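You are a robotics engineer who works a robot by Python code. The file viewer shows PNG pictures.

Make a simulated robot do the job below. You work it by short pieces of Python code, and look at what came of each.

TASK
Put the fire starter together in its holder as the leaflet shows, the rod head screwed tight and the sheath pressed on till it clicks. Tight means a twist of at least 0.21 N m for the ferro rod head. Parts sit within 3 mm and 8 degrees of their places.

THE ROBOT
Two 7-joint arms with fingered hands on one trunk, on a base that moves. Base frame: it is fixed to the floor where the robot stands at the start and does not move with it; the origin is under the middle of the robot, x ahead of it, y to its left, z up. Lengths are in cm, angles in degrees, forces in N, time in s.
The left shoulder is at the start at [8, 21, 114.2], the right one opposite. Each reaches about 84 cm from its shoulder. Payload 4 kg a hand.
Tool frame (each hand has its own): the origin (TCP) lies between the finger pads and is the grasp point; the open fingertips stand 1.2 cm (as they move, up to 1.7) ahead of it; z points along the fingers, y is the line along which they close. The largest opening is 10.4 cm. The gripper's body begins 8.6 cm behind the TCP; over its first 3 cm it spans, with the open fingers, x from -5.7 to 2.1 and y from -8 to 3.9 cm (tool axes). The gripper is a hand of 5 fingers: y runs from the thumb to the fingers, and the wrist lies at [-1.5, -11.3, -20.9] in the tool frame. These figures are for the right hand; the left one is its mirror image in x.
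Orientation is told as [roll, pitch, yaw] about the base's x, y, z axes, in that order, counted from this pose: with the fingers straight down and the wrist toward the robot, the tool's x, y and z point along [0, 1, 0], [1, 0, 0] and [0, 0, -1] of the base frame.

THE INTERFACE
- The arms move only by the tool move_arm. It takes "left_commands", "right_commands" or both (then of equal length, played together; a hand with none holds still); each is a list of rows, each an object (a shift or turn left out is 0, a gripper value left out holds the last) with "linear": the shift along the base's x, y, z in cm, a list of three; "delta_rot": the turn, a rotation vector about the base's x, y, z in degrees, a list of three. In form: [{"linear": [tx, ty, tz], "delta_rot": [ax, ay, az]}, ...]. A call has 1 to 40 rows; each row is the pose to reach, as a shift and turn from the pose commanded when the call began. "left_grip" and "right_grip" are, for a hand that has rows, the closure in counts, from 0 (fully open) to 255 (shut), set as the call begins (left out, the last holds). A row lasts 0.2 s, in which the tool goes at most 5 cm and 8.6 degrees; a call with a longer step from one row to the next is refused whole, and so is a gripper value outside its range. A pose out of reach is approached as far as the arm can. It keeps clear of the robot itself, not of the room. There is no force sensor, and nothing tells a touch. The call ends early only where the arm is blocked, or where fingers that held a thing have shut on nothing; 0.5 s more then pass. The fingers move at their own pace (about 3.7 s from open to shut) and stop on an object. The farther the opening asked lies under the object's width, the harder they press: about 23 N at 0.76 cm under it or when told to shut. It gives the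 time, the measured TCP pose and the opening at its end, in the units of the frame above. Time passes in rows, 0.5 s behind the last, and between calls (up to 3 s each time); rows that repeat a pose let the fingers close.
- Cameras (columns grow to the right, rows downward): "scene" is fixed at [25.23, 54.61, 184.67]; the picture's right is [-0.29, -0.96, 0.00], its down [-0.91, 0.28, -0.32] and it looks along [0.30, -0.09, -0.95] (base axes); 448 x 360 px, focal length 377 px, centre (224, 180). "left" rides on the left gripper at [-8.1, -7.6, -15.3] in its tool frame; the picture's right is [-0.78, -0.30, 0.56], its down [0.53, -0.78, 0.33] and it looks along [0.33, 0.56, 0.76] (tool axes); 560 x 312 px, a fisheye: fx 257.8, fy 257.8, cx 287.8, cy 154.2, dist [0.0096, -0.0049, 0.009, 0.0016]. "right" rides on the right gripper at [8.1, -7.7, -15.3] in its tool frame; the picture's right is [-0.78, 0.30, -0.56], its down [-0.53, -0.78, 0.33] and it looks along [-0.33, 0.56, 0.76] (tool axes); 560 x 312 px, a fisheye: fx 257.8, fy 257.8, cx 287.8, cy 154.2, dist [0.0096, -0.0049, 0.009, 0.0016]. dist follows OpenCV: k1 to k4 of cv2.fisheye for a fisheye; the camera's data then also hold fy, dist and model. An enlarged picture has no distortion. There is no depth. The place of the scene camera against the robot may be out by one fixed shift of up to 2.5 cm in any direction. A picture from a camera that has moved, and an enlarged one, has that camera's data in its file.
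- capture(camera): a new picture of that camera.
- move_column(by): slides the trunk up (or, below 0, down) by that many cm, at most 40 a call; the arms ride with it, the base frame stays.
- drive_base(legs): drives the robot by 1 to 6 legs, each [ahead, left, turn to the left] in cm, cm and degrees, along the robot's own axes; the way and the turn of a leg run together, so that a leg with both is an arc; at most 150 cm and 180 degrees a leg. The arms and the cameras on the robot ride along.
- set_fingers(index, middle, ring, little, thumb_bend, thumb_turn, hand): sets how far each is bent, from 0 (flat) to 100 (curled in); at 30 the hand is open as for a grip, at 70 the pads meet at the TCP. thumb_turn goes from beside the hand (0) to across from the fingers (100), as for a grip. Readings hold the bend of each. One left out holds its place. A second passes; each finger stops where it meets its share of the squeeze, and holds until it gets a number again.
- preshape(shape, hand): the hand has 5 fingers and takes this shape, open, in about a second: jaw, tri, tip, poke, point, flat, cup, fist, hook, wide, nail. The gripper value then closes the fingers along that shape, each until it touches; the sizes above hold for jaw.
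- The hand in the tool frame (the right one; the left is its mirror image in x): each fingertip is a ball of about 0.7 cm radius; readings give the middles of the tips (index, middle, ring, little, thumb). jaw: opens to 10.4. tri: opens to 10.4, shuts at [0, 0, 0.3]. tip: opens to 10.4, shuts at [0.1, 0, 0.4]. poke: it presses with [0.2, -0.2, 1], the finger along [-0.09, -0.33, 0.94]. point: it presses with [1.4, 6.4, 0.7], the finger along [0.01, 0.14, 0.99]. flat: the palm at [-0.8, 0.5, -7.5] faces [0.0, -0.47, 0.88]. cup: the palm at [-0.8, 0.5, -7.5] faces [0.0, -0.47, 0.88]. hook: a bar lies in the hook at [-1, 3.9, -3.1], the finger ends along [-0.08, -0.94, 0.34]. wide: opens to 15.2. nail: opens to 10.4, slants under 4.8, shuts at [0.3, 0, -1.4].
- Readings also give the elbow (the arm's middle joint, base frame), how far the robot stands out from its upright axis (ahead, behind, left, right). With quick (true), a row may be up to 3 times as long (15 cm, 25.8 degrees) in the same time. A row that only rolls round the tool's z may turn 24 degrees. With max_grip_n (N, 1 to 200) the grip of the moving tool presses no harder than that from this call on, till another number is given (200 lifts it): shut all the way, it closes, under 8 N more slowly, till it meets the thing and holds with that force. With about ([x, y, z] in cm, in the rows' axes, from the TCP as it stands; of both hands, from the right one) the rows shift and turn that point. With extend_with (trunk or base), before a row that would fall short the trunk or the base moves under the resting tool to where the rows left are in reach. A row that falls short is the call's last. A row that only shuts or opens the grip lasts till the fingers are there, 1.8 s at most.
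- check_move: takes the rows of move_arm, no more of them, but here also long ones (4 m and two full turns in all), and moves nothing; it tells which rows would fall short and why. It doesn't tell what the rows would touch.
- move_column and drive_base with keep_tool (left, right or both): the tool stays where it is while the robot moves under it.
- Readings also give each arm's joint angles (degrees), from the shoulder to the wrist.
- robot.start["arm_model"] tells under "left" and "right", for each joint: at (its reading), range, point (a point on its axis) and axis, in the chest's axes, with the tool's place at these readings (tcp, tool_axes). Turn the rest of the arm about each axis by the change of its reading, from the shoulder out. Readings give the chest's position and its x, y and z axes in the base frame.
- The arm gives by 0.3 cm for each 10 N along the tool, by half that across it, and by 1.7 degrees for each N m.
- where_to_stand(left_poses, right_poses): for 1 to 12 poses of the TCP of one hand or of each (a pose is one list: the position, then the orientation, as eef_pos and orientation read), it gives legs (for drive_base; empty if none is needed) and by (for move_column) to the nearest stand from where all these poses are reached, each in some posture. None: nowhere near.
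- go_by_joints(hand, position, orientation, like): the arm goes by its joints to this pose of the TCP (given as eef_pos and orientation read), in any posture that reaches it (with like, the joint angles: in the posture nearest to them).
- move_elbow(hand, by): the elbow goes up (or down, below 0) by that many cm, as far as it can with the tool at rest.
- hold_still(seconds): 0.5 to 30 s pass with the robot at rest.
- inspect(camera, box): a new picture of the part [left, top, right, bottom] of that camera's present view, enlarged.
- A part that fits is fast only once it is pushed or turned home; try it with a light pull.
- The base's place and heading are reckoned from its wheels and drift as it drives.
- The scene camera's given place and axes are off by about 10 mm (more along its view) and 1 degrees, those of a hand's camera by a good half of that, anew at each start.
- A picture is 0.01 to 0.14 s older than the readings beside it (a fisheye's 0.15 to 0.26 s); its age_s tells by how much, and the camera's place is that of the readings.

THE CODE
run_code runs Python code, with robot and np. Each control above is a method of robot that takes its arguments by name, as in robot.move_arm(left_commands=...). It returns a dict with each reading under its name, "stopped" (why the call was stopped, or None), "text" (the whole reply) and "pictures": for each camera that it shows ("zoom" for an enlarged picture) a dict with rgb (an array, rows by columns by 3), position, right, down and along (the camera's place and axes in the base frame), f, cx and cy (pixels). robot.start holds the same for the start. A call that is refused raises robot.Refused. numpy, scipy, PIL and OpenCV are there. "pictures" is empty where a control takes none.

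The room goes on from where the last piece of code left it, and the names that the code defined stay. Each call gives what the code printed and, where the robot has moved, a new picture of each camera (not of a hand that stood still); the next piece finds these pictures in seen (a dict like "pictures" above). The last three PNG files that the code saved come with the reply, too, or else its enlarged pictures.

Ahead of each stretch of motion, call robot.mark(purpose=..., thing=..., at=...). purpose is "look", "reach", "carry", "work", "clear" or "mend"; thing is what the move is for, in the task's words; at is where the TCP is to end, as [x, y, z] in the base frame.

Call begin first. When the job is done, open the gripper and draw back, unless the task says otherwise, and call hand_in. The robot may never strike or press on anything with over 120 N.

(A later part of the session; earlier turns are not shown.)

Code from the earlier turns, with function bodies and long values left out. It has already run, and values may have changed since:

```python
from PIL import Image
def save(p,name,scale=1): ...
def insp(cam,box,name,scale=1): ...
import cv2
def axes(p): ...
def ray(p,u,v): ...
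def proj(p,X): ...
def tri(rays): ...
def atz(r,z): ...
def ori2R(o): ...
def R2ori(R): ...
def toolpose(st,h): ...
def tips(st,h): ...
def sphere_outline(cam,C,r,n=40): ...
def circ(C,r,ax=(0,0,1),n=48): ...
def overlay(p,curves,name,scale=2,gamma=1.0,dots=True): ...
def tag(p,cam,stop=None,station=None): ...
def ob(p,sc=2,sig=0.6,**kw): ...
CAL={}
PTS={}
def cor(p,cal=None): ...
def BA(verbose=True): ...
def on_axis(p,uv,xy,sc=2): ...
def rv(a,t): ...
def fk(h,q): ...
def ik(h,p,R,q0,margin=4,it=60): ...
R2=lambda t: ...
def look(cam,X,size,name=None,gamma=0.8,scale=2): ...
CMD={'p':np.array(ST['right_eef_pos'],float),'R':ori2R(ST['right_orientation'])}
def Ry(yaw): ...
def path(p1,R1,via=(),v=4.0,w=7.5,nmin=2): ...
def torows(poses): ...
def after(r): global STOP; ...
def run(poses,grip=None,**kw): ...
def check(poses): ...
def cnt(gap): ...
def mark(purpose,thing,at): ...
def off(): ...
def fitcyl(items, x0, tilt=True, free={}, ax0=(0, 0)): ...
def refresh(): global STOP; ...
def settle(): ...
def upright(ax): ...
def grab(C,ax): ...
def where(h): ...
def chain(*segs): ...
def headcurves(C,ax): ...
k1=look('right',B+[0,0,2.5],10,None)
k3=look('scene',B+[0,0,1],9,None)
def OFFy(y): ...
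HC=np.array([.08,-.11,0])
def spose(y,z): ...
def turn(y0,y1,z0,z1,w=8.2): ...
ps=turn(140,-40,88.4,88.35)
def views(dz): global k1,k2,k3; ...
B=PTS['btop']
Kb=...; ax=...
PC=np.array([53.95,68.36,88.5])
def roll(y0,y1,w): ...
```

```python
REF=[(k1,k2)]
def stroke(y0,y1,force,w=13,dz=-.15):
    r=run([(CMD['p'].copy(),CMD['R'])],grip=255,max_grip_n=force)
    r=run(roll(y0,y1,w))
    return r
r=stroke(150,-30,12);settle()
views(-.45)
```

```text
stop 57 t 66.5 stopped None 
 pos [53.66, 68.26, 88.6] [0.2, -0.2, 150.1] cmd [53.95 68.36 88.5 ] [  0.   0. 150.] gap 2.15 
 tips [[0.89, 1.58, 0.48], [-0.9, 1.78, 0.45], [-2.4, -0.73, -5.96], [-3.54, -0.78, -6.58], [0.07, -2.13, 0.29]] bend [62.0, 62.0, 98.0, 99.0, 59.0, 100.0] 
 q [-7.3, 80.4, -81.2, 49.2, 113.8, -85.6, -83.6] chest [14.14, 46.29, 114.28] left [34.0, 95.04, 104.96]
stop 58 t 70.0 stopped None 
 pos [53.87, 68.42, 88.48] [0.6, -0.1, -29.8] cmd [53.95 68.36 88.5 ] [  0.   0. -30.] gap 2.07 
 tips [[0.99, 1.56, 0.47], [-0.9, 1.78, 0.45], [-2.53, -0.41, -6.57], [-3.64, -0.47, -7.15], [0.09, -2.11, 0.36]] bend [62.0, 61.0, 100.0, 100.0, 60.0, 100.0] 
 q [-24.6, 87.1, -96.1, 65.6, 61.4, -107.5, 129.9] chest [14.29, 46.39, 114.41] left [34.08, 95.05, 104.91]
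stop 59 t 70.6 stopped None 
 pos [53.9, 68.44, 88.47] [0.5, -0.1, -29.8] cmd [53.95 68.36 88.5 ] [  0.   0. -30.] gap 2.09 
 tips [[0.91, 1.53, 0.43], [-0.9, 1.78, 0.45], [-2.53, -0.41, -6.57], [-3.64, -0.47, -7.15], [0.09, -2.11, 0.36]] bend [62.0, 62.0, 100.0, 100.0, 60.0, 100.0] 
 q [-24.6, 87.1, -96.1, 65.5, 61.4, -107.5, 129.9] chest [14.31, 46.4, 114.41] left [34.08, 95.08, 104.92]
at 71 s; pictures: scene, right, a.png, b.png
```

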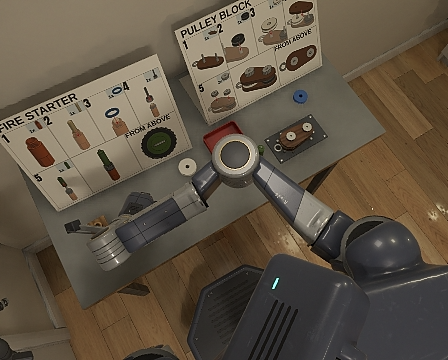

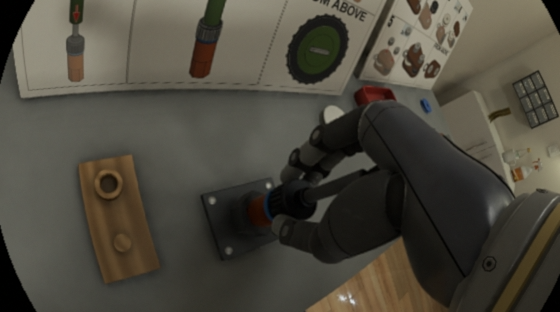

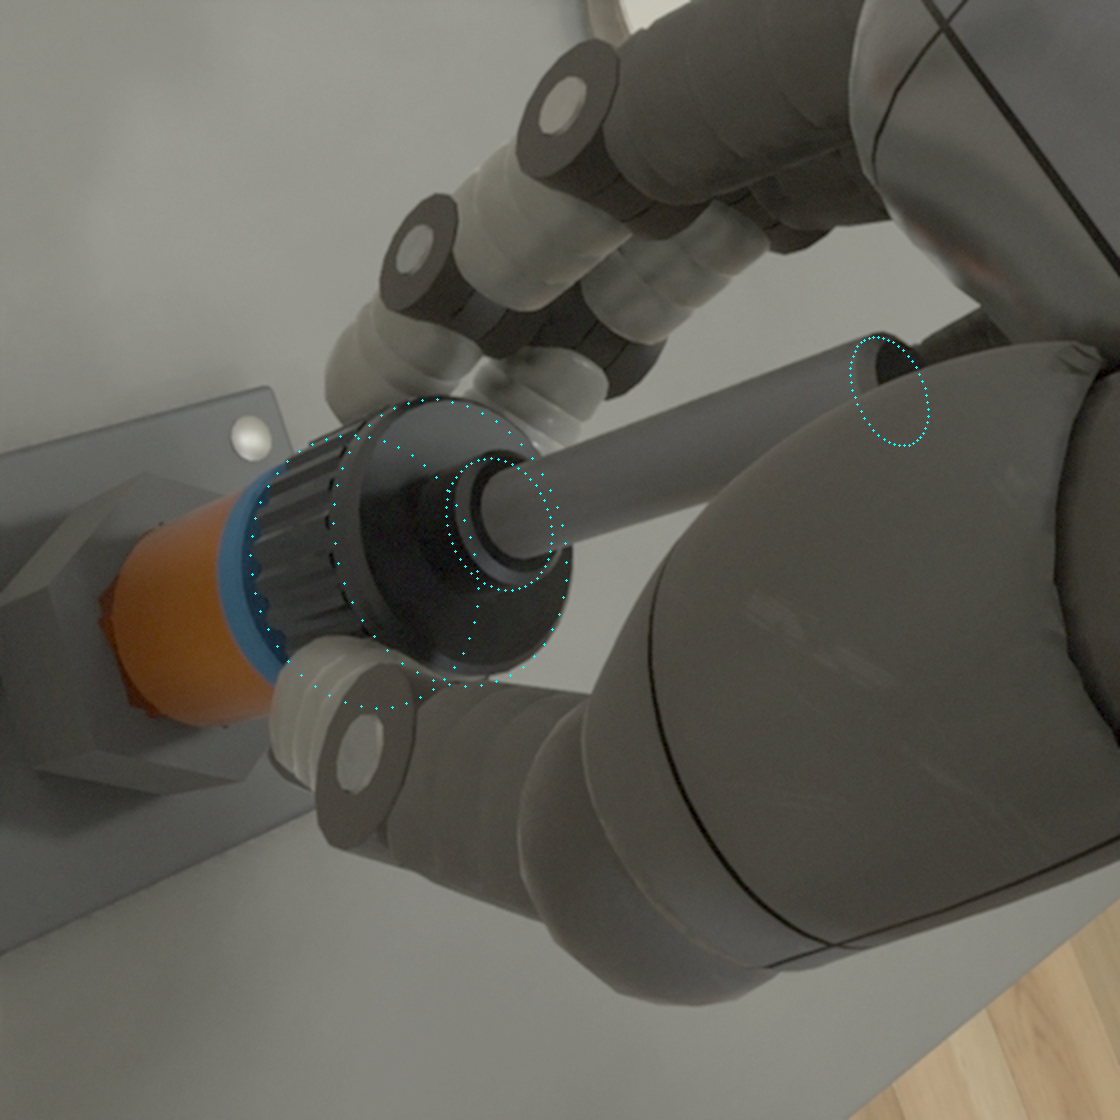

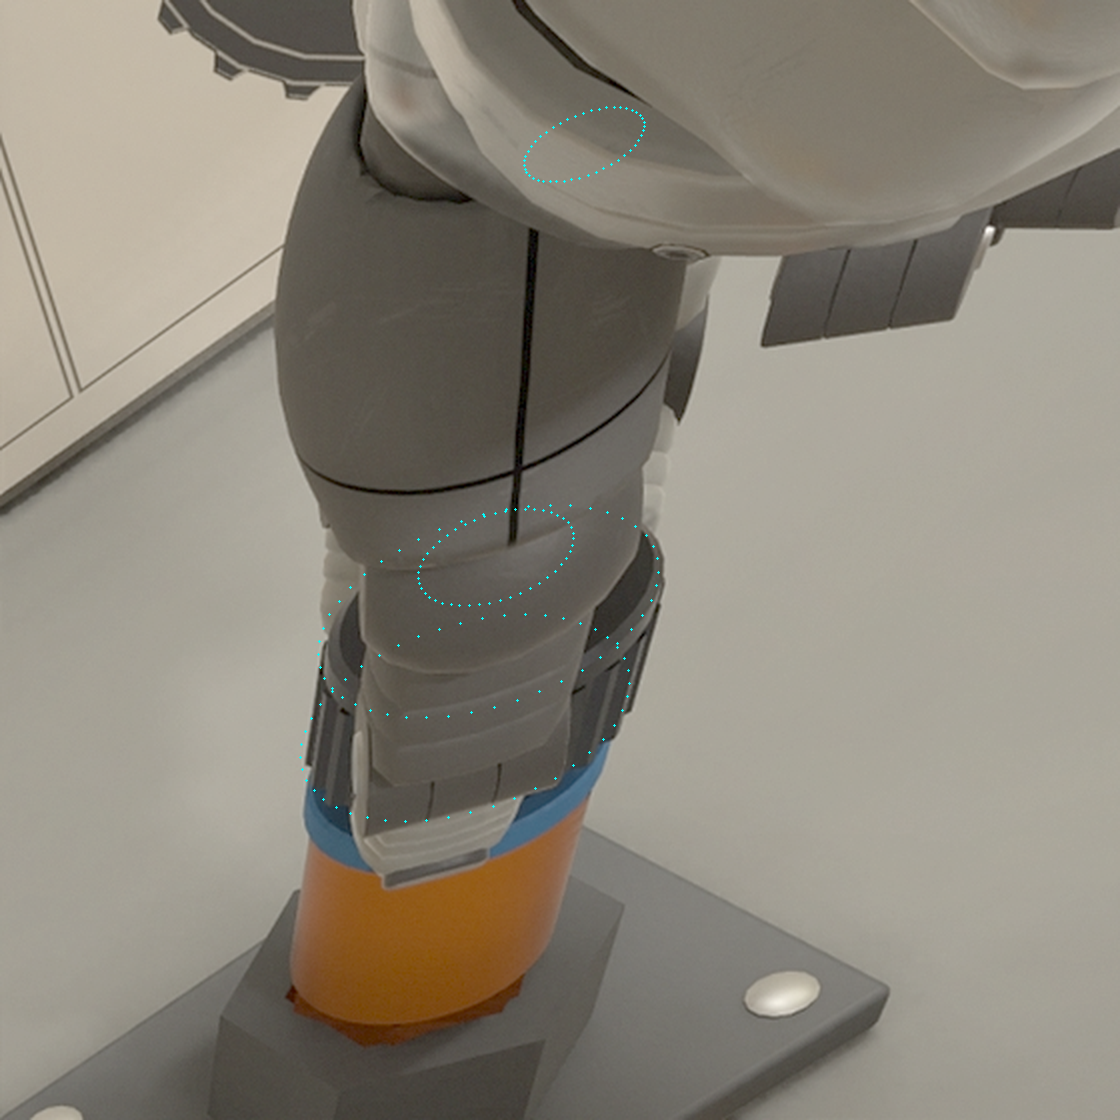

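```python
def back(y0,y1,dz):
    p=CMD['p']+[0,0,dz]
    r=run([(p,CMD['R'])]*3,grip=cnt(4.3))
    return run(roll(y0,y1,20))
def snap(): return robot.inspect(camera='right',box=[240,170,320,240])['pictures']['zoom']
def snapL(): return robot.inspect(camera='left',box=[455,15,495,75])['pictures']['zoom']
def sheet(pics,name,gamma=.55):
    Image.fromarray(np.vstack([np.hstack([(255*(np.asarray(p['rgb'])/255.)**gamma).astype(np.uint8) for p in row]) for row in pics])).save(name)
check([(CMD['p'],Ry(y)) for y in list(range(-30,161,19))+list(range(160,-41,-20))])
rows=[];y=-30
for i in range(2):
    back(y,160,-.08)
    r=run([(CMD['p'].copy(),CMD['R'])],grip=255,max_grip_n=12);s1=snap()
    r=run(roll(160,-40,13));y=-40;s2=snap();rows.append([s1,s2,snapL()])
    if r['stopped']:break
sheet(rows,'a.png')
```

```text
right hand would fall short: row 11, 12, 13 (row 11: joint 3, 6 at its end (1 is at the shoulder); short by 0.1 cm and 103.0 degrees; another posture of the arm reaches the last pose; with extend_with the robot looks for a place from which the rows are in reach)
right fingertips at the last pose, as now bent (base frame): [[55.6, 67.9, 88.1], [54.6, 66.4, 88.2], [51.8, 66.6, 95.2], [51.0, 65.8, 95.7], [52.2, 69.7, 88.3]]
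stop 61 t 72.3 stopped None 
 pos [53.69, 68.27, 88.43] [-0.1, -0.1, -29.8] cmd [53.95 68.36 88.42] [  0.   0. -30.] gap 4.36 
 tips [[0.89, 2.85, 0.44], [-0.81, 2.96, 0.43], [-2.46, -0.68, -5.59], [-3.61, -0.8, -6.17], [-0.02, -3.05, 0.29]] bend [53.0, 53.0, 95.0, 96.0, 53.0, 100.0] 
 q [-24.9, 87.0, -96.1, 65.1, 61.7, -108.0, 129.4] chest [14.09, 46.24, 114.47] left [34.03, 95.04, 104.95]
stop 62 t 75.1 stopped None 
 pos [53.67, 68.26, 88.41] [0.2, -0.4, 160.4] cmd [53.95 68.36 88.42] [  0.   0. 160.] gap 4.34 
 tips [[0.89, 2.85, 0.44], [-0.81, 2.96, 0.43], [-2.57, -0.72, -5.45], [-3.61, -0.8, -6.17], [-0.02, -3.05, 0.29]] bend [53.0, 53.0, 95.0, 96.0, 53.0, 100.0] 
 q [-12.2, 81.4, -81.0, 41.3, 114.8, -92.9, -94.6] chest [14.14, 46.28, 114.16] left [34.03, 95.01, 104.97]
stop 63 t 77.0 stopped None 
 pos [53.67, 68.3, 88.41] [0.5, -0.2, 160.2] cmd [53.95 68.36 88.42] [  0.   0. 160.] gap 2.36 
 tips [[0.95, 1.65, 0.42], [-0.9, 1.81, 0.44], [-2.46, -0.71, -5.97], [-3.56, -0.82, -6.59], [0.01, -2.19, 0.31]] bend [63.0, 62.0, 98.0, 99.0, 59.0, 100.0] 
 q [-12.3, 81.4, -81.0, 41.3, 114.7, -92.8, -94.3] chest [14.14, 46.28, 114.16] left [34.03, 95.03, 104.96]
stop 64 t 80.9 stopped None 
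 pos [53.9, 68.39, 88.51] [0.4, -0.1, -40.1] cmd [53.95 68.36 88.42] [  0.   0. -40.] gap 2.18 
 tips [[0.9, 1.77, 0.38], [-0.9, 1.81, 0.44], [-2.5, -0.51, -6.58], [-3.71, -0.5, -7.01], [0.0, -2.15, 0.37]] bend [62.0, 62.0, 100.0, 100.0, 60.0, 100.0] 
 q [-28.2, 89.1, -99.6, 58.3, 68.9, -108.8, 136.5] chest [14.13, 46.39, 114.32] left [34.06, 95.05, 104.94]
stop 65 t 82.5 stopped None 
 pos [53.75, 68.39, 88.47] [-0.1, -0.2, -39.9] cmd [53.95 68.36 88.34] [  0.   0. -40.] gap 4.28 
 tips [[0.81, 2.79, 0.38], [-0.8, 2.72, 0.39], [-2.47, -0.74, -5.59], [-3.58, -0.96, -6.32], [0.03, -3.02, 0.32]] bend [54.0, 54.0, 96.0, 97.0, 54.0, 100.0] 
 q [-28.4, 89.0, -99.5, 58.2, 69.1, -109.1, 136.2] chest [14.04, 46.26, 114.27] left [34.03, 95.04, 104.95]
stop 66 t 85.4 stopped None 
 pos [53.71, 68.28, 88.31] [0.1, -0.3, 160.3] cmd [53.95 68.36 88.34] [  0.   0. 160.] gap 4.28 
 tips [[0.81, 2.79, 0.38], [-0.8, 2.72, 0.39], [-2.47, -0.74, -5.59], [-3.58, -0.87, -6.2], [0.03, -3.02, 0.32]] bend [54.0, 54.0, 95.0, 97.0, 54.0, 100.0] 
 q [-11.9, 81.7, -82.6, 41.4, 116.1, -92.0, -94.9] chest [14.07, 46.24, 114.3] left [34.02, 95.03, 104.95]
stop 67 t 87.1 stopped None 
 pos [53.83, 68.34, 88.53] [0.2, -0.2, 160.0] cmd [53.95 68.36 88.34] [  0.   0. 160.] gap 2.26 
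 tips [[0.94, 1.84, 0.43], [-0.76, 1.87, 0.41], [-2.52, -0.78, -6.02], [-3.62, -0.67, -6.74], [0.03, -1.98, 0.31]] bend [62.0, 61.0, 98.0, 100.0, 61.0, 100.0] 
 q [-12.0, 81.8, -82.6, 41.4, 116.0, -91.9, -94.7] chest [14.09, 46.23, 114.3] left [34.04, 95.04, 104.95]
stop 68 t 90.9 stopped None 
 pos [53.78, 68.43, 88.43] [0.1, 0.2, -40.4] cmd [53.95 68.36 88.34] [  0.   0. -40.] gap 2.24 
 tips [[0.94, 1.84, 0.43], [-0.87, 1.88, 0.36], [-2.52, -0.4, -6.61], [-3.7, -0.44, -7.12], [0.11, -1.98, 0.31]] bend [62.0, 62.0, 100.0, 100.0, 61.0, 100.0] 
 q [-28.4, 89.2, -100.1, 58.1, 69.8, -108.6, 136.7] chest [14.11, 46.4, 114.26] left [34.05, 95.06, 104.93]
at 91 s; pictures: scene, right, a.png
```

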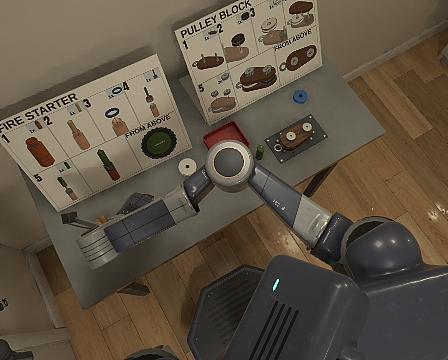

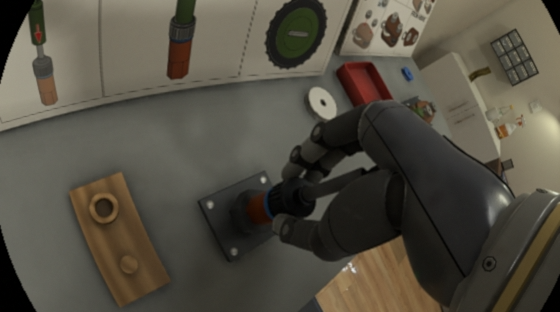

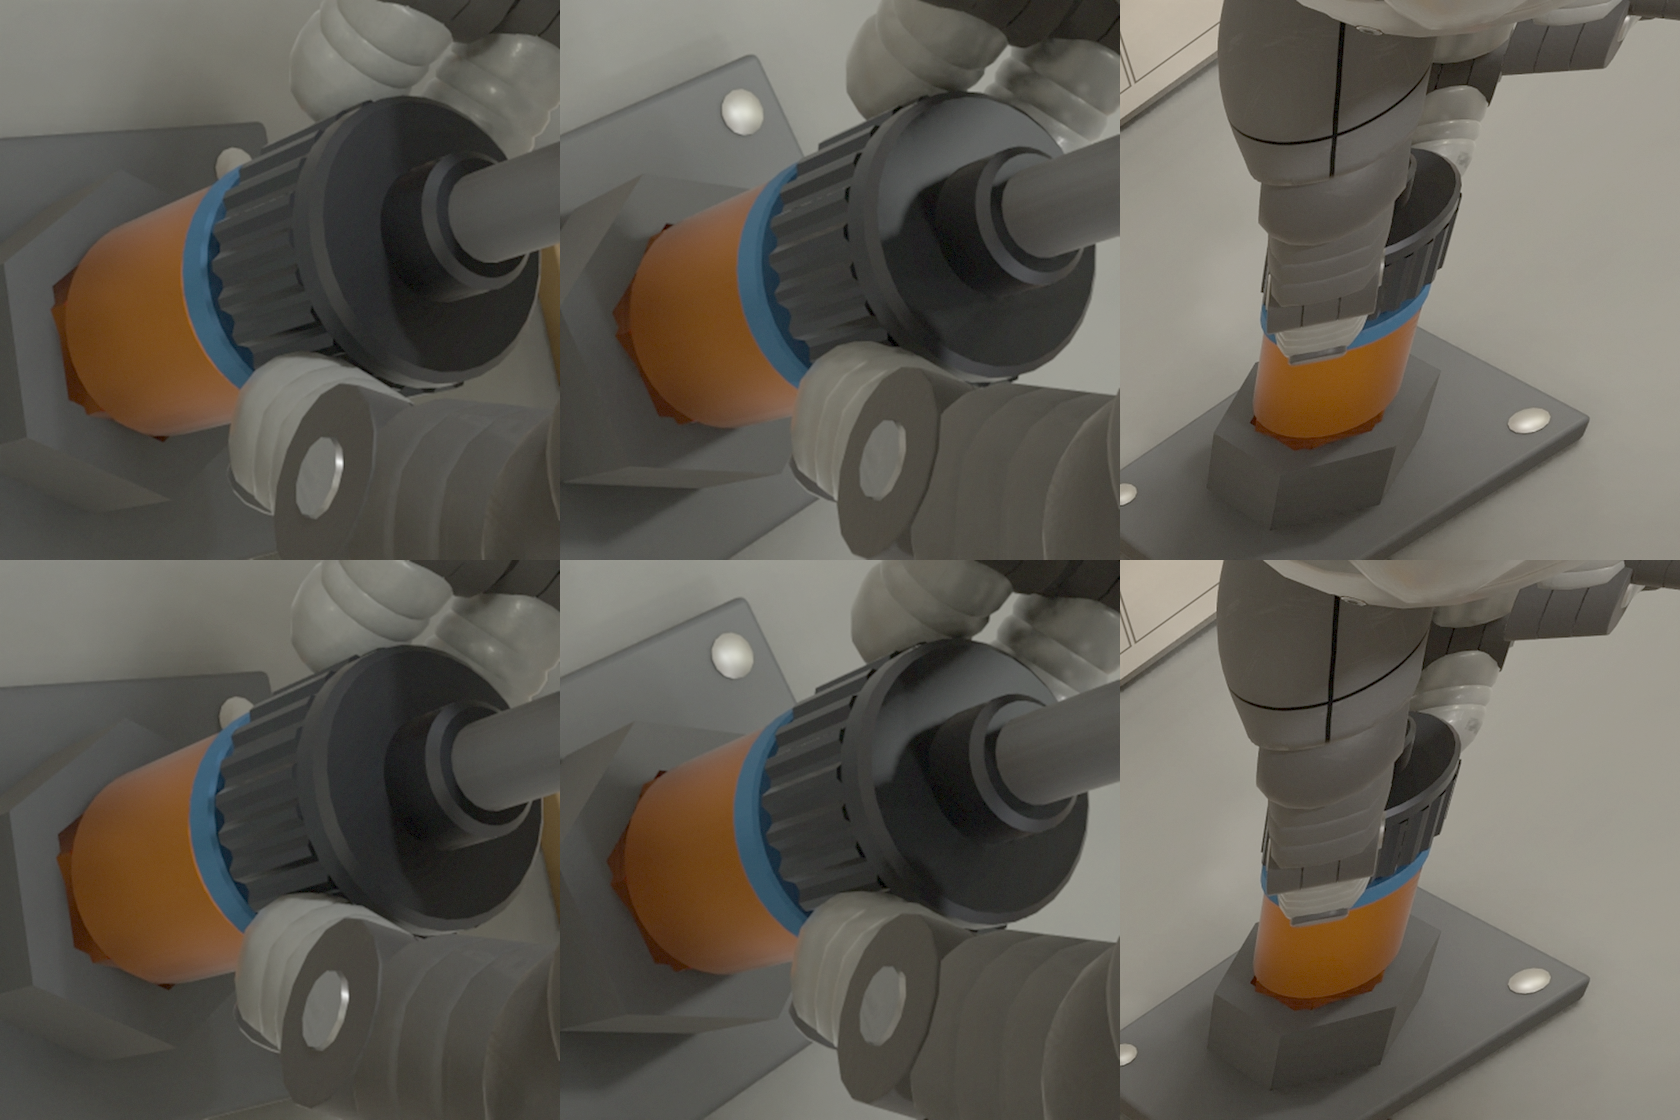

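```python
def shift(a,b,box,m=22):
    g=lambda p:cv2.GaussianBlur(((np.asarray(p['rgb'])/255.)**.5).astype(np.float32),(0,0),1)
    x0,y0,x1,y1=box;T_=g(a)[y0:y1,x0:x1];I=g(b)[y0-m:y1+m,x0-m:x1+m]
    R_=cv2.matchTemplate(I,T_,cv2.TM_CCOEFF_NORMED);R_=cv2.resize(R_,None,fx=10,fy=10,interpolation=cv2.INTER_CUBIC)
    j,i=np.unravel_index(R_.argmax(),R_.shape);return np.array([(i+.5)/10-.5-m,(j+.5)/10-.5-m])
LS=[rows[0][2],rows[1][2]]
cl=cor(tag(dict(LS[0]),'left'));pxcm=(proj(cl,B-[0,0,.5])-proj(cl,B+[0,0,.5]))[1]
def sunk(p): return (shift(LS[0],p,(290,200,350,280))-shift(LS[0],p,(380,395,440,445)))[1]/pxcm
def one(force=12,y1=-40,dz=-.08):
    global y
    back(y,160,dz)
    r=run([(CMD['p'].copy(),CMD['R'])],grip=255,max_grip_n=force);s1=snap()
    r=run(roll(160,y1,13));y=y1;s2=snap();LS.append(snapL());rows.append([s1,s2,LS[-1]])
    print('sunk',[round(sunk(p),3) for p in LS])
one();sheet(rows[-1:],'a.png')
```

```text
stop 69 t 92.8 stopped None 
 pos [53.83, 68.3, 88.37] [-0.1, 0.2, -40.0] cmd [53.95 68.36 88.26] [  0.   0. -40.] gap 4.31 
 tips [[0.82, 2.84, 0.48], [-0.96, 2.84, 0.34], [-2.48, -0.65, -5.59], [-3.6, -0.84, -6.22], [-0.04, -2.84, 0.3]] bend [54.0, 54.0, 95.0, 96.0, 54.0, 100.0] 
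 q [-28.2, 89.2, -100.1, 58.3, 69.8, -108.4, 136.2] chest [14.1, 46.3, 114.34] left [34.03, 95.04, 104.95]
stop 70 t 95.7 stopped None 
 pos [53.73, 68.25, 88.62] [0.0, -0.3, 160.0] cmd [53.95 68.36 88.26] [  0.   0. 160.] gap 4.27 
 tips [[0.82, 2.84, 0.48], [-0.96, 2.84, 0.34], [-2.48, -0.65, -5.59], [-3.55, -0.94, -6.23], [-0.04, -2.84, 0.3]] bend [54.0, 54.0, 95.0, 96.0, 54.0, 100.0] 
 q [-11.6, 82.5, -84.4, 42.0, 118.0, -91.1, -94.8] chest [14.1, 46.35, 114.22] left [34.03, 95.02, 104.96]
stop 71 t 97.2 stopped None 
 pos [53.85, 68.24, 88.44] [0.1, -0.1, 160.1] cmd [53.95 68.36 88.26] [  0.   0. 160.] gap 2.4 
 tips [[0.94, 1.67, 0.47], [-0.9, 1.86, 0.4], [-2.49, -0.67, -5.94], [-3.67, -0.78, -6.54], [-0.05, -2.06, 0.37]] bend [62.0, 61.0, 98.0, 99.0, 60.0, 100.0] 
 q [-11.6, 82.5, -84.5, 41.9, 117.8, -91.1, -94.8] chest [14.12, 46.35, 114.23] left [34.04, 95.04, 104.95]
stop 72 t 101.0 stopped None 
 pos [53.85, 68.43, 88.49] [0.3, -0.2, -40.3] cmd [53.95 68.36 88.26] [  0.   0. -40.] gap 2.27 
 tips [[0.94, 1.67, 0.47], [-0.72, 1.89, 0.4], [-2.51, -0.47, -6.47], [-3.69, -0.61, -7.09], [0.07, -2.12, 0.31]] bend [62.0, 61.0, 100.0, 100.0, 61.0, 100.0] 
 q [-28.3, 88.7, -99.2, 58.3, 68.4, -109.2, 136.6] chest [14.22, 46.35, 114.22] left [34.06, 95.09, 104.91]
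sunk [np.float64(-0.014), np.float64(0.125), np.float64(0.122)]
at 101 s; pictures: scene, a.png
```

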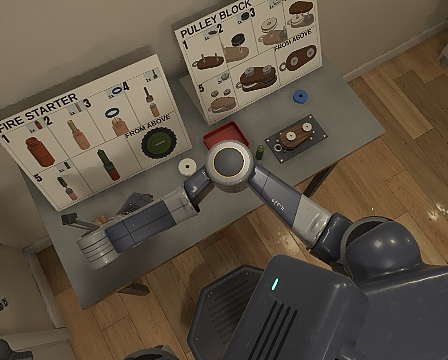

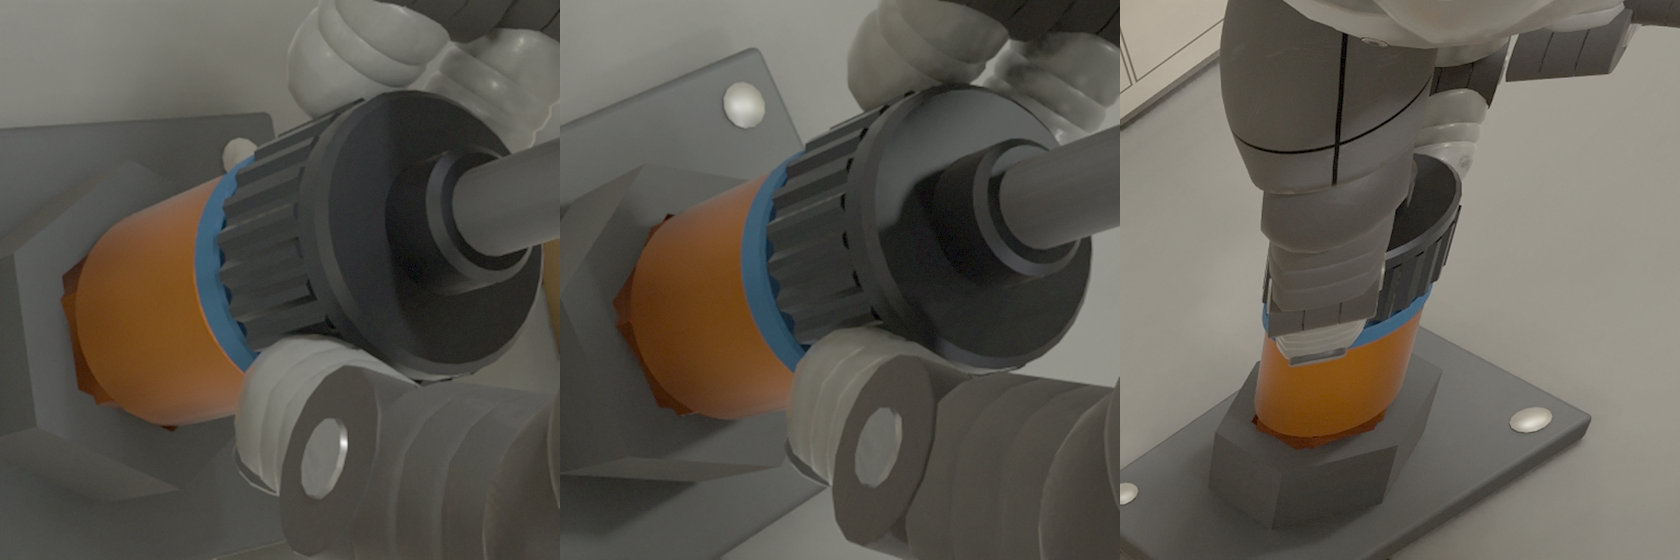

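```python
def sunk(p): return float((shift(LS[0],p,(298,135,345,190),14)-shift(LS[0],p,(380,395,440,445)))[1]/pxcm)
one(dz=-.12);sheet(rows[-1:],'a.png')
```

```text
stop 73 t 102.0 stopped None 
 pos [53.67, 68.26, 88.32] [0.0, -0.3, -40.0] cmd [53.95 68.36 88.14] [  0.   0. -40.] gap 3.96 
 tips [[0.84, 2.88, 0.43], [-0.84, 2.69, 0.41], [-2.52, -0.57, -6.05], [-3.68, -0.72, -6.75], [0.09, -2.84, 0.35]] bend [53.0, 54.0, 99.0, 100.0, 55.0, 100.0] 
 q [-28.2, 88.6, -99.2, 58.4, 68.5, -109.2, 136.3] chest [14.08, 46.3, 114.24] left [34.04, 95.04, 104.94]
stop 74 t 104.9 stopped None 
 pos [53.78, 68.39, 88.41] [0.1, -0.2, 160.1] cmd [53.95 68.36 88.14] [  0.   0. 160.] gap 4.19 
 tips [[0.89, 2.76, 0.35], [-0.8, 2.77, 0.39], [-2.48, -0.71, -5.49], [-3.62, -0.77, -6.14], [-0.02, -2.96, 0.3]] bend [53.0, 54.0, 95.0, 96.0, 54.0, 100.0] 
 q [-12.2, 80.7, -79.8, 41.4, 113.2, -92.8, -94.4] chest [14.11, 46.29, 114.21] left [34.02, 95.03, 104.96]
stop 75 t 106.4 stopped None 
 pos [53.82, 68.28, 88.29] [0.1, 0.0, 160.0] cmd [53.95 68.36 88.14] [  0.   0. 160.] gap 2.28 
 tips [[0.89, 1.72, 0.44], [-0.9, 1.74, 0.32], [-2.39, -0.68, -5.95], [-3.5, -0.75, -6.62], [0.02, -2.09, 0.24]] bend [62.0, 62.0, 98.0, 99.0, 61.0, 100.0] 
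 q [-12.1, 80.7, -79.9, 41.6, 113.1, -92.7, -94.1] chest [14.2, 46.34, 114.23] left [34.04, 95.02, 104.96]
stop 76 t 110.1 stopped None 
 pos [53.85, 68.28, 88.36] [0.5, -0.3, -39.9] cmd [53.95 68.36 88.14] [  0.   0. -40.] gap 2.14 
 tips [[0.98, 1.67, 0.46], [-0.9, 1.74, 0.32], [-2.43, -0.51, -6.52], [-3.67, -0.58, -7.14], [0.11, -2.07, 0.32]] bend [62.0, 62.0, 100.0, 100.0, 60.0, 100.0] 
 q [-28.0, 88.2, -98.7, 58.7, 67.6, -109.2, 136.4] chest [14.26, 46.33, 114.38] left [34.07, 95.24, 104.8]
sunk [0.006, 0.119, 0.153, 0.258]
at 110 s; pictures: scene, a.png
```

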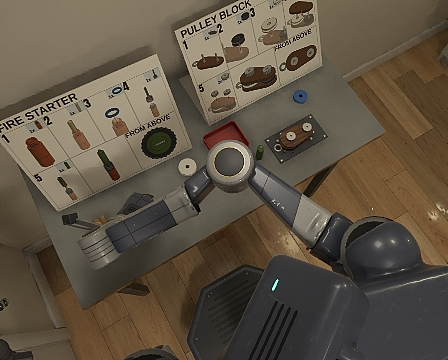

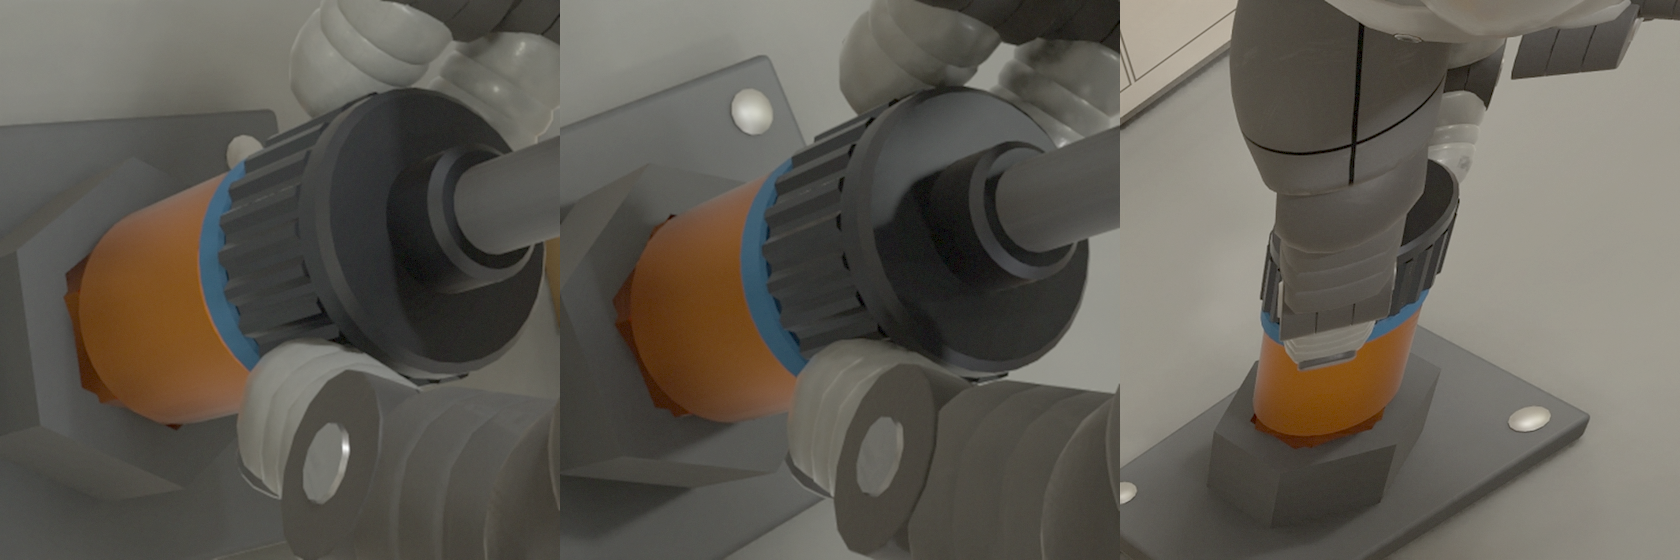

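```python
one(dz=-.08);sheet(rows[-1:],'a.png')
```

```text
stop 77 t 112.0 stopped None 
 pos [53.85, 68.24, 88.18] [0.0, 0.1, -40.0] cmd [53.95 68.36 88.06] [  0.   0. -40.] gap 4.32 
 tips [[0.88, 2.95, 0.47], [-0.91, 2.83, 0.35], [-2.47, -0.69, -5.61], [-3.54, -0.79, -6.16], [0.0, -2.91, 0.33]] bend [53.0, 54.0, 95.0, 96.0, 54.0, 100.0] 
 q [-28.0, 88.1, -98.5, 58.2, 67.8, -109.1, 135.9] chest [14.15, 46.25, 114.27] left [33.99, 95.12, 104.83]
stop 78 t 115.0 stopped None 
 pos [53.85, 68.19, 88.17] [0.0, -0.2, 160.0] cmd [53.95 68.36 88.06] [  0.   0. 160.] gap 4.32 
 tips [[0.88, 2.95, 0.47], [-0.91, 2.83, 0.35], [-2.47, -0.69, -5.61], [-3.54, -0.79, -6.16], [0.0, -2.91, 0.33]] bend [53.0, 54.0, 95.0, 96.0, 54.0, 100.0] 
 q [-11.9, 81.4, -82.2, 41.5, 115.5, -91.8, -94.7] chest [14.14, 46.28, 114.28] left [34.0, 95.08, 104.85]
stop 79 t 116.7 stopped None 
 pos [53.82, 68.26, 88.18] [0.1, -0.3, 159.9] cmd [53.95 68.36 88.06] [  0.   0. 160.] gap 2.44 
 tips [[0.87, 1.65, 0.39], [-0.76, 1.86, 0.41], [-2.6, -0.75, -6.12], [-3.59, -0.85, -6.7], [0.11, -1.98, 0.35]] bend [62.0, 61.0, 99.0, 100.0, 60.0, 100.0] 
 q [-12.0, 81.4, -82.1, 41.3, 115.5, -91.8, -94.7] chest [14.15, 46.3, 114.28] left [34.0, 95.12, 104.84]
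stop 80 t 120.5 stopped None 
 pos [53.8, 68.45, 88.07] [0.0, -0.1, -40.3] cmd [53.95 68.36 88.06] [  0.   0. -40.] gap 2.35 
 tips [[0.97, 1.8, 0.33], [-0.94, 1.79, 0.31], [-2.54, -0.34, -6.51], [-3.69, -0.52, -7.01], [0.11, -2.01, 0.32]] bend [61.0, 62.0, 100.0, 100.0, 61.0, 100.0] 
 q [-28.3, 88.3, -99.1, 58.2, 68.4, -109.1, 136.5] chest [14.27, 46.41, 114.41] left [34.02, 95.17, 104.78]
sunk [0.006, 0.119, 0.153, 0.258, 0.38]
at 120 s; pictures: scene, a.png
```

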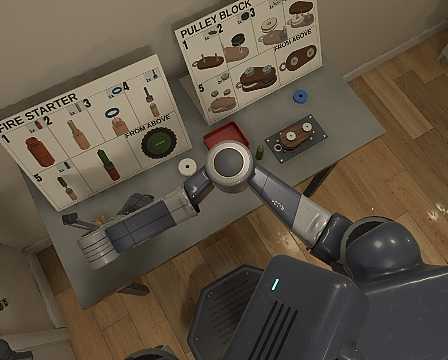

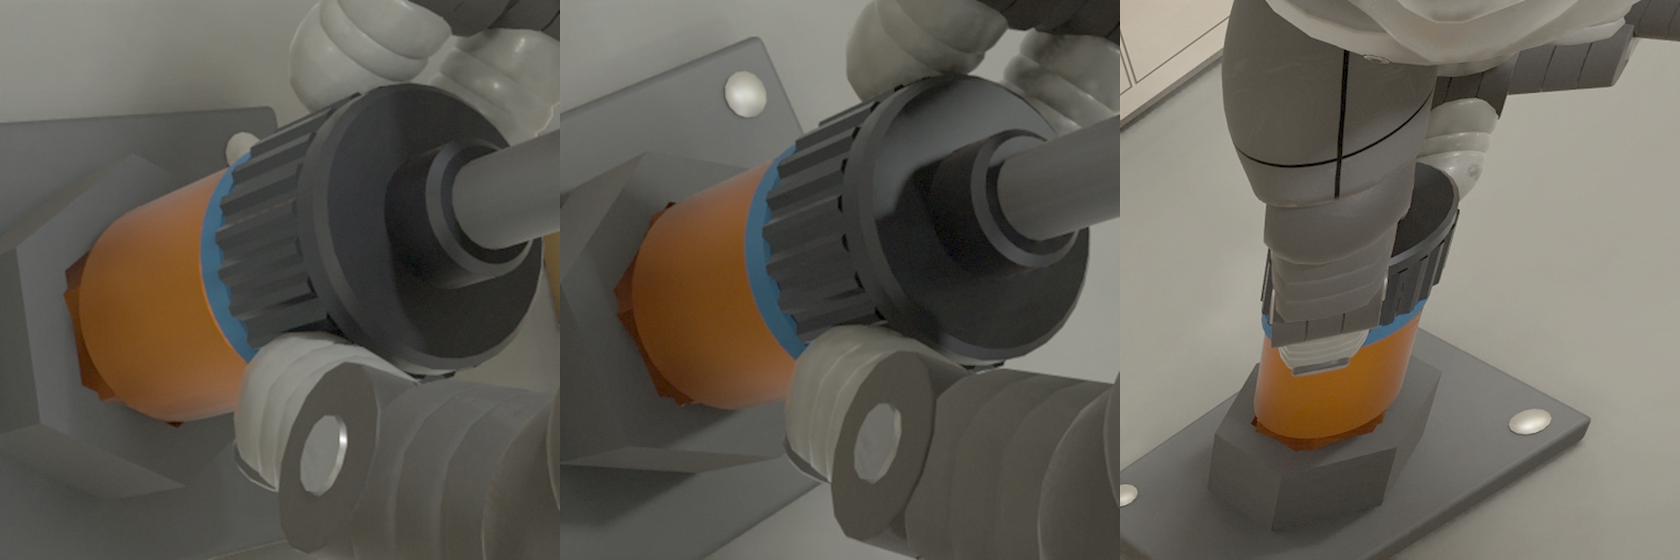

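```python
back(y,160,-.05)
r=run([(CMD['p'].copy(),CMD['R'])],grip=255,max_grip_n=16);s1=snap()
r=run(roll(160,70,10));y=70;s2=snap();sl=snapL();print(sunk(sl))
sheet([[s1,s2,sl]],'a.png')
```

```text
stop 81 t 122.3 stopped None 
 pos [53.69, 68.2, 88.13] [-0.2, 0.2, -39.9] cmd [53.95 68.36 88.01] [  0.   0. -40.] gap 4.15 
 tips [[0.94, 2.83, 0.43], [-0.87, 2.74, 0.37], [-2.41, -0.72, -5.67], [-3.69, -0.78, -6.31], [-0.04, -2.88, 0.25]] bend [54.0, 54.0, 95.0, 97.0, 54.0, 100.0] 
 q [-28.2, 88.4, -99.1, 58.4, 68.5, -109.1, 136.2] chest [14.2, 46.25, 114.28] left [33.99, 95.12, 104.83]
stop 82 t 125.2 stopped None 
 pos [53.7, 68.31, 88.25] [0.2, -0.5, 160.2] cmd [53.95 68.36 88.01] [  0.   0. 160.] gap 4.15 
 tips [[0.94, 2.83, 0.43], [-0.87, 2.74, 0.37], [-2.56, -0.69, -5.53], [-3.68, -0.77, -6.26], [-0.04, -2.88, 0.25]] bend [54.0, 54.0, 95.0, 96.0, 54.0, 100.0] 
 q [-12.1, 81.5, -82.4, 41.3, 116.0, -92.0, -94.8] chest [14.28, 46.29, 114.09] left [33.98, 95.11, 104.84]
stop 83 t 126.9 stopped None 
 pos [53.75, 68.34, 88.2] [0.3, -0.3, 159.9] cmd [53.95 68.36 88.01] [  0.   0. 160.] gap 2.25 
 tips [[0.9, 1.58, 0.46], [-0.81, 1.67, 0.35], [-2.5, -0.71, -5.97], [-3.62, -0.68, -6.62], [0.05, -2.08, 0.27]] bend [63.0, 62.0, 98.0, 100.0, 60.0, 100.0] 
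 q [-12.1, 81.6, -82.5, 41.3, 115.9, -91.8, -94.6] chest [14.3, 46.27, 114.09] left [33.99, 95.12, 104.84]
stop 84 t 129.4 stopped None 
 pos [53.78, 68.46, 88.06] [0.2, -0.4, 70.3] cmd [53.95 68.36 88.01] [ 0.  0. 70.] gap 2.14 
 tips [[0.9, 1.58, 0.46], [-0.77, 1.86, 0.39], [-2.5, -0.41, -6.55], [-3.73, -0.58, -6.96], [0.01, -1.97, 0.35]] bend [63.0, 61.0, 100.0, 100.0, 62.0, 100.0] 
 q [7.2, 92.5, -102.7, 91.4, 70.5, -44.6, 36.7] chest [14.18, 46.29, 114.07] left [33.98, 95.27, 104.85]
0.40785314762030445
at 129 s; pictures: scene, right, a.png
```

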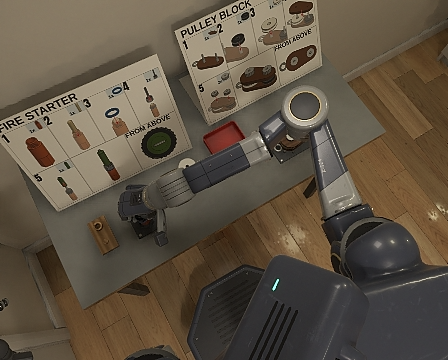

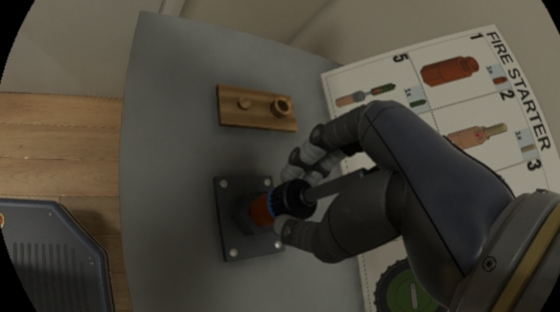

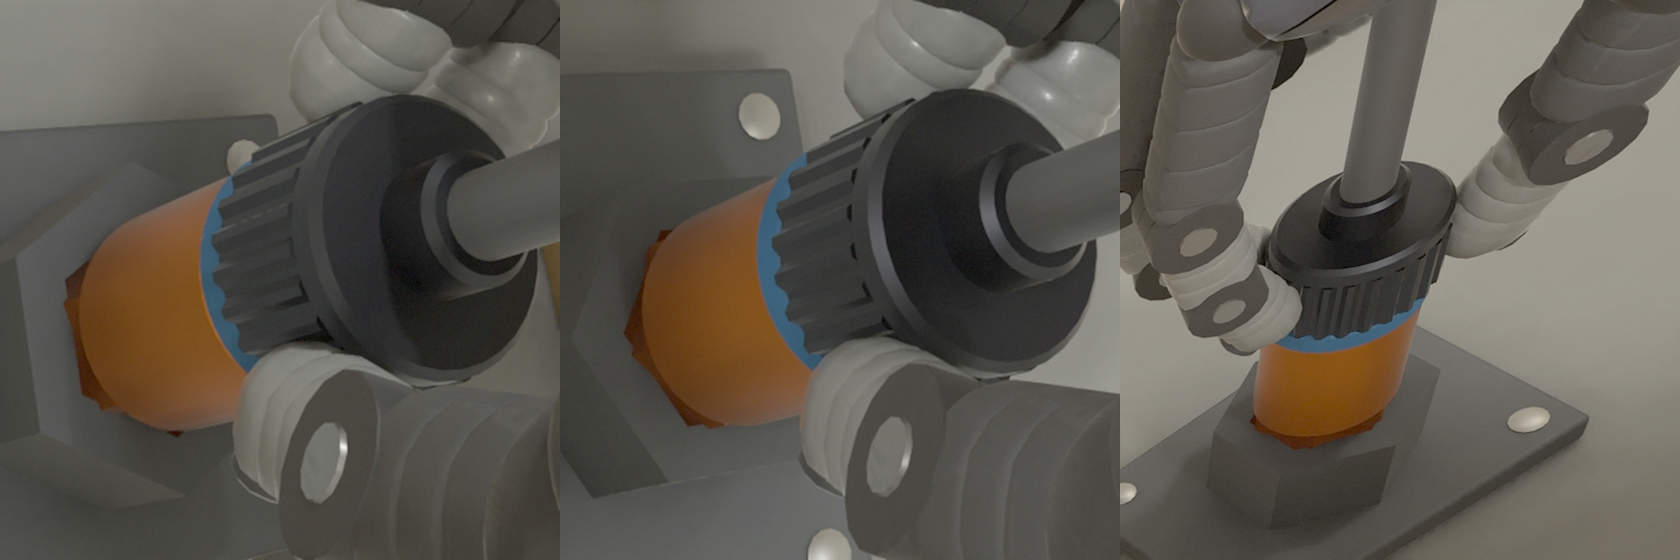

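```python
s1=s2
r=run(roll(70,10,10));y=10;s2=snap();sl=snapL();print(sunk(sl))
sheet([[s1,s2,sl]],'a.png')
```

```text
stop 85 t 131.1 stopped None 
 pos [53.51, 69.03, 88.19] [0.9, -0.2, 11.5] cmd [53.95 68.36 88.01] [ 0.  0. 10.] gap 1.99 
 tips [[0.83, 1.32, 0.25], [-0.85, 2.08, 0.52], [-2.5, -0.41, -6.55], [-3.73, -0.58, -6.96], [-0.28, -1.87, 0.25]] bend [66.0, 59.0, 100.0, 100.0, 62.0, 100.0] 
 q [-11.3, 91.2, -101.6, 86.6, 54.8, -84.9, 104.3] chest [14.14, 46.57, 114.29] left [33.94, 95.33, 104.85]
0.3143868012906513
at 131 s; pictures: scene, right, a.png
```

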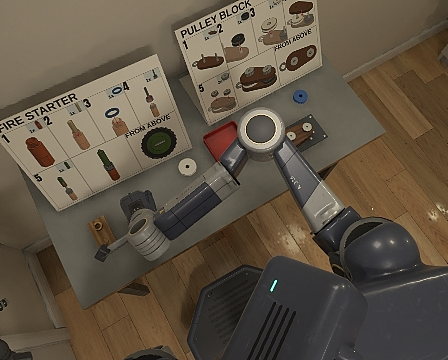

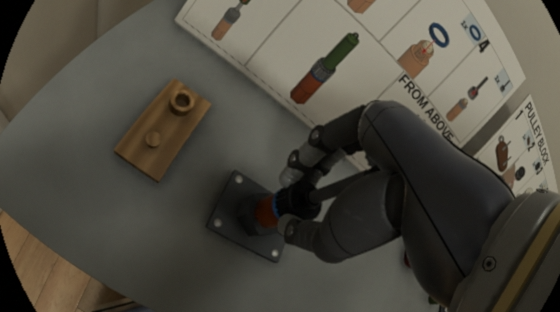

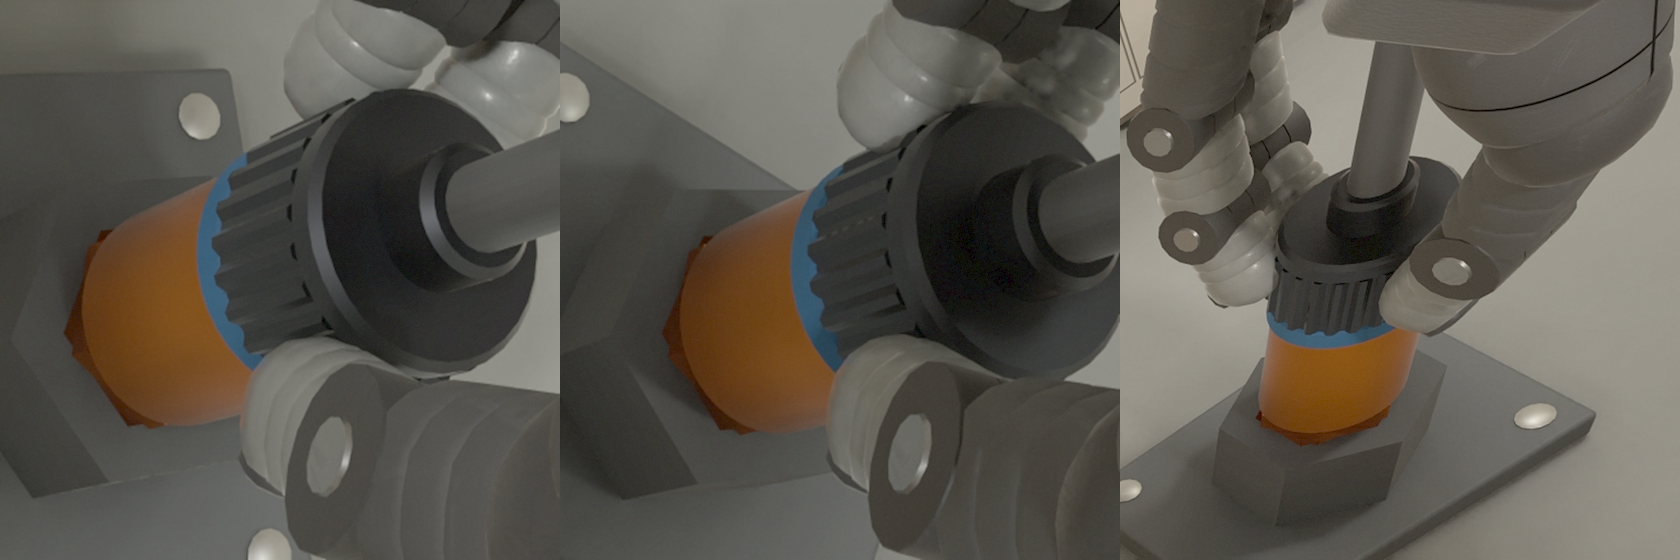

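```python
def ribs(): return robot.inspect(camera='left',box=[462,25,488,52])['pictures']['zoom']
t0=ribs()
back(10,70,0);y=70
r=run([(CMD['p'].copy(),CMD['R'])],grip=255,max_grip_n=22);s1=snap();t1=ribs()
sheet([[t0,t1,s1]],'a.png')
```

```text
stop 86 t 132.8 stopped None 
 pos [53.78, 68.16, 88.17] [0.1, 0.2, 10.2] cmd [53.95 68.36 88.01] [ 0.  0. 10.] gap 4.42 
 tips [[0.88, 2.91, 0.41], [-0.73, 2.95, 0.41], [-2.45, -0.75, -5.57], [-3.63, -0.8, -6.22], [0.01, -2.87, 0.25]] bend [53.0, 53.0, 95.0, 96.0, 52.0, 100.0] 
 q [-11.4, 91.1, -101.6, 86.2, 55.4, -86.1, 104.4] chest [14.16, 46.31, 114.15] left [33.94, 95.15, 104.94]
stop 87 t 134.1 stopped None 
 pos [53.75, 68.34, 88.1] [-0.3, -0.2, 70.3] cmd [53.95 68.36 88.01] [ 0.  0. 70.] gap 4.42 
 tips [[0.88, 2.91, 0.41], [-0.73, 2.95, 0.41], [-2.45, -0.75, -5.57], [-3.63, -0.8, -6.22], [0.01, -2.87, 0.25]] bend [53.0, 53.0, 95.0, 96.0, 52.0, 100.0] 
 q [6.7, 93.0, -103.6, 91.2, 70.1, -44.2, 37.5] chest [14.18, 46.28, 114.15] left [33.94, 95.15, 104.94]
stop 88 t 136.0 stopped None 
 pos [53.76, 68.49, 88.14] [-0.1, -0.3, 70.1] cmd [53.95 68.36 88.01] [ 0.  0. 70.] gap 2.29 
 tips [[0.79, 1.7, 0.42], [-0.92, 1.81, 0.47], [-2.52, -0.8, -6.2], [-3.64, -0.82, -6.69], [-0.13, -1.94, 0.33]] bend [62.0, 62.0, 99.0, 100.0, 61.0, 100.0] 
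 q [6.7, 93.0, -103.5, 91.3, 70.0, -44.3, 37.8] chest [14.19, 46.31, 114.15] left [33.95, 95.15, 104.94]
at 136 s; pictures: scene, right, a.png
```

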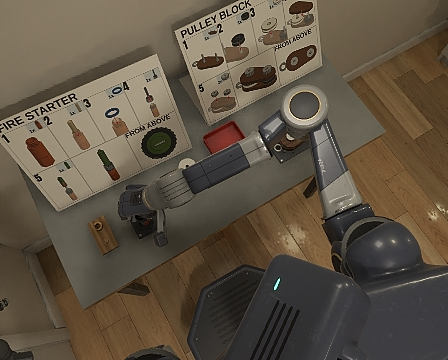

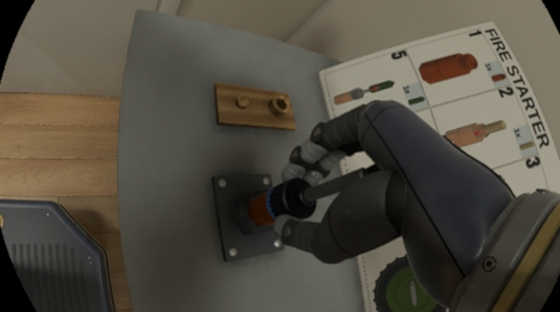

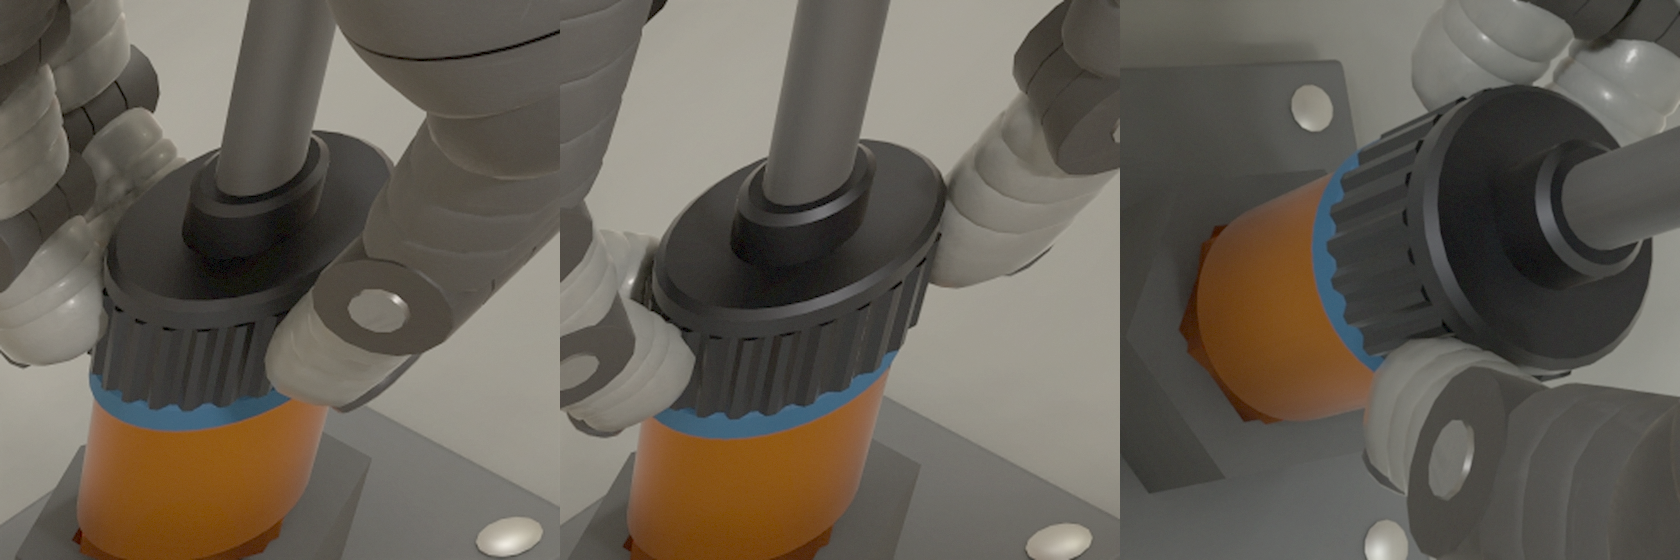

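```python
r=run(roll(70,59,4));y=59;s2=snap();t2=ribs()
sheet([[t1,t2,s2]],'a.png')
```

```text
stop 89 t 137.1 stopped None 
 pos [53.69, 68.47, 88.15] [0.1, -0.2, 59.8] cmd [53.95 68.36 88.01] [ 0.  0. 59.] gap 2.06 
 tips [[0.79, 1.7, 0.42], [-0.84, 1.92, 0.52], [-2.46, -0.45, -6.64], [-3.7, -0.59, -6.93], [-0.32, -1.9, 0.25]] bend [62.0, 61.0, 100.0, 100.0, 62.0, 100.0] 
 q [4.8, 92.9, -103.8, 93.4, 61.3, -50.1, 55.0] chest [14.17, 46.44, 114.4] left [33.95, 95.17, 104.93]
at 137 s; pictures: scene, right, a.png
```

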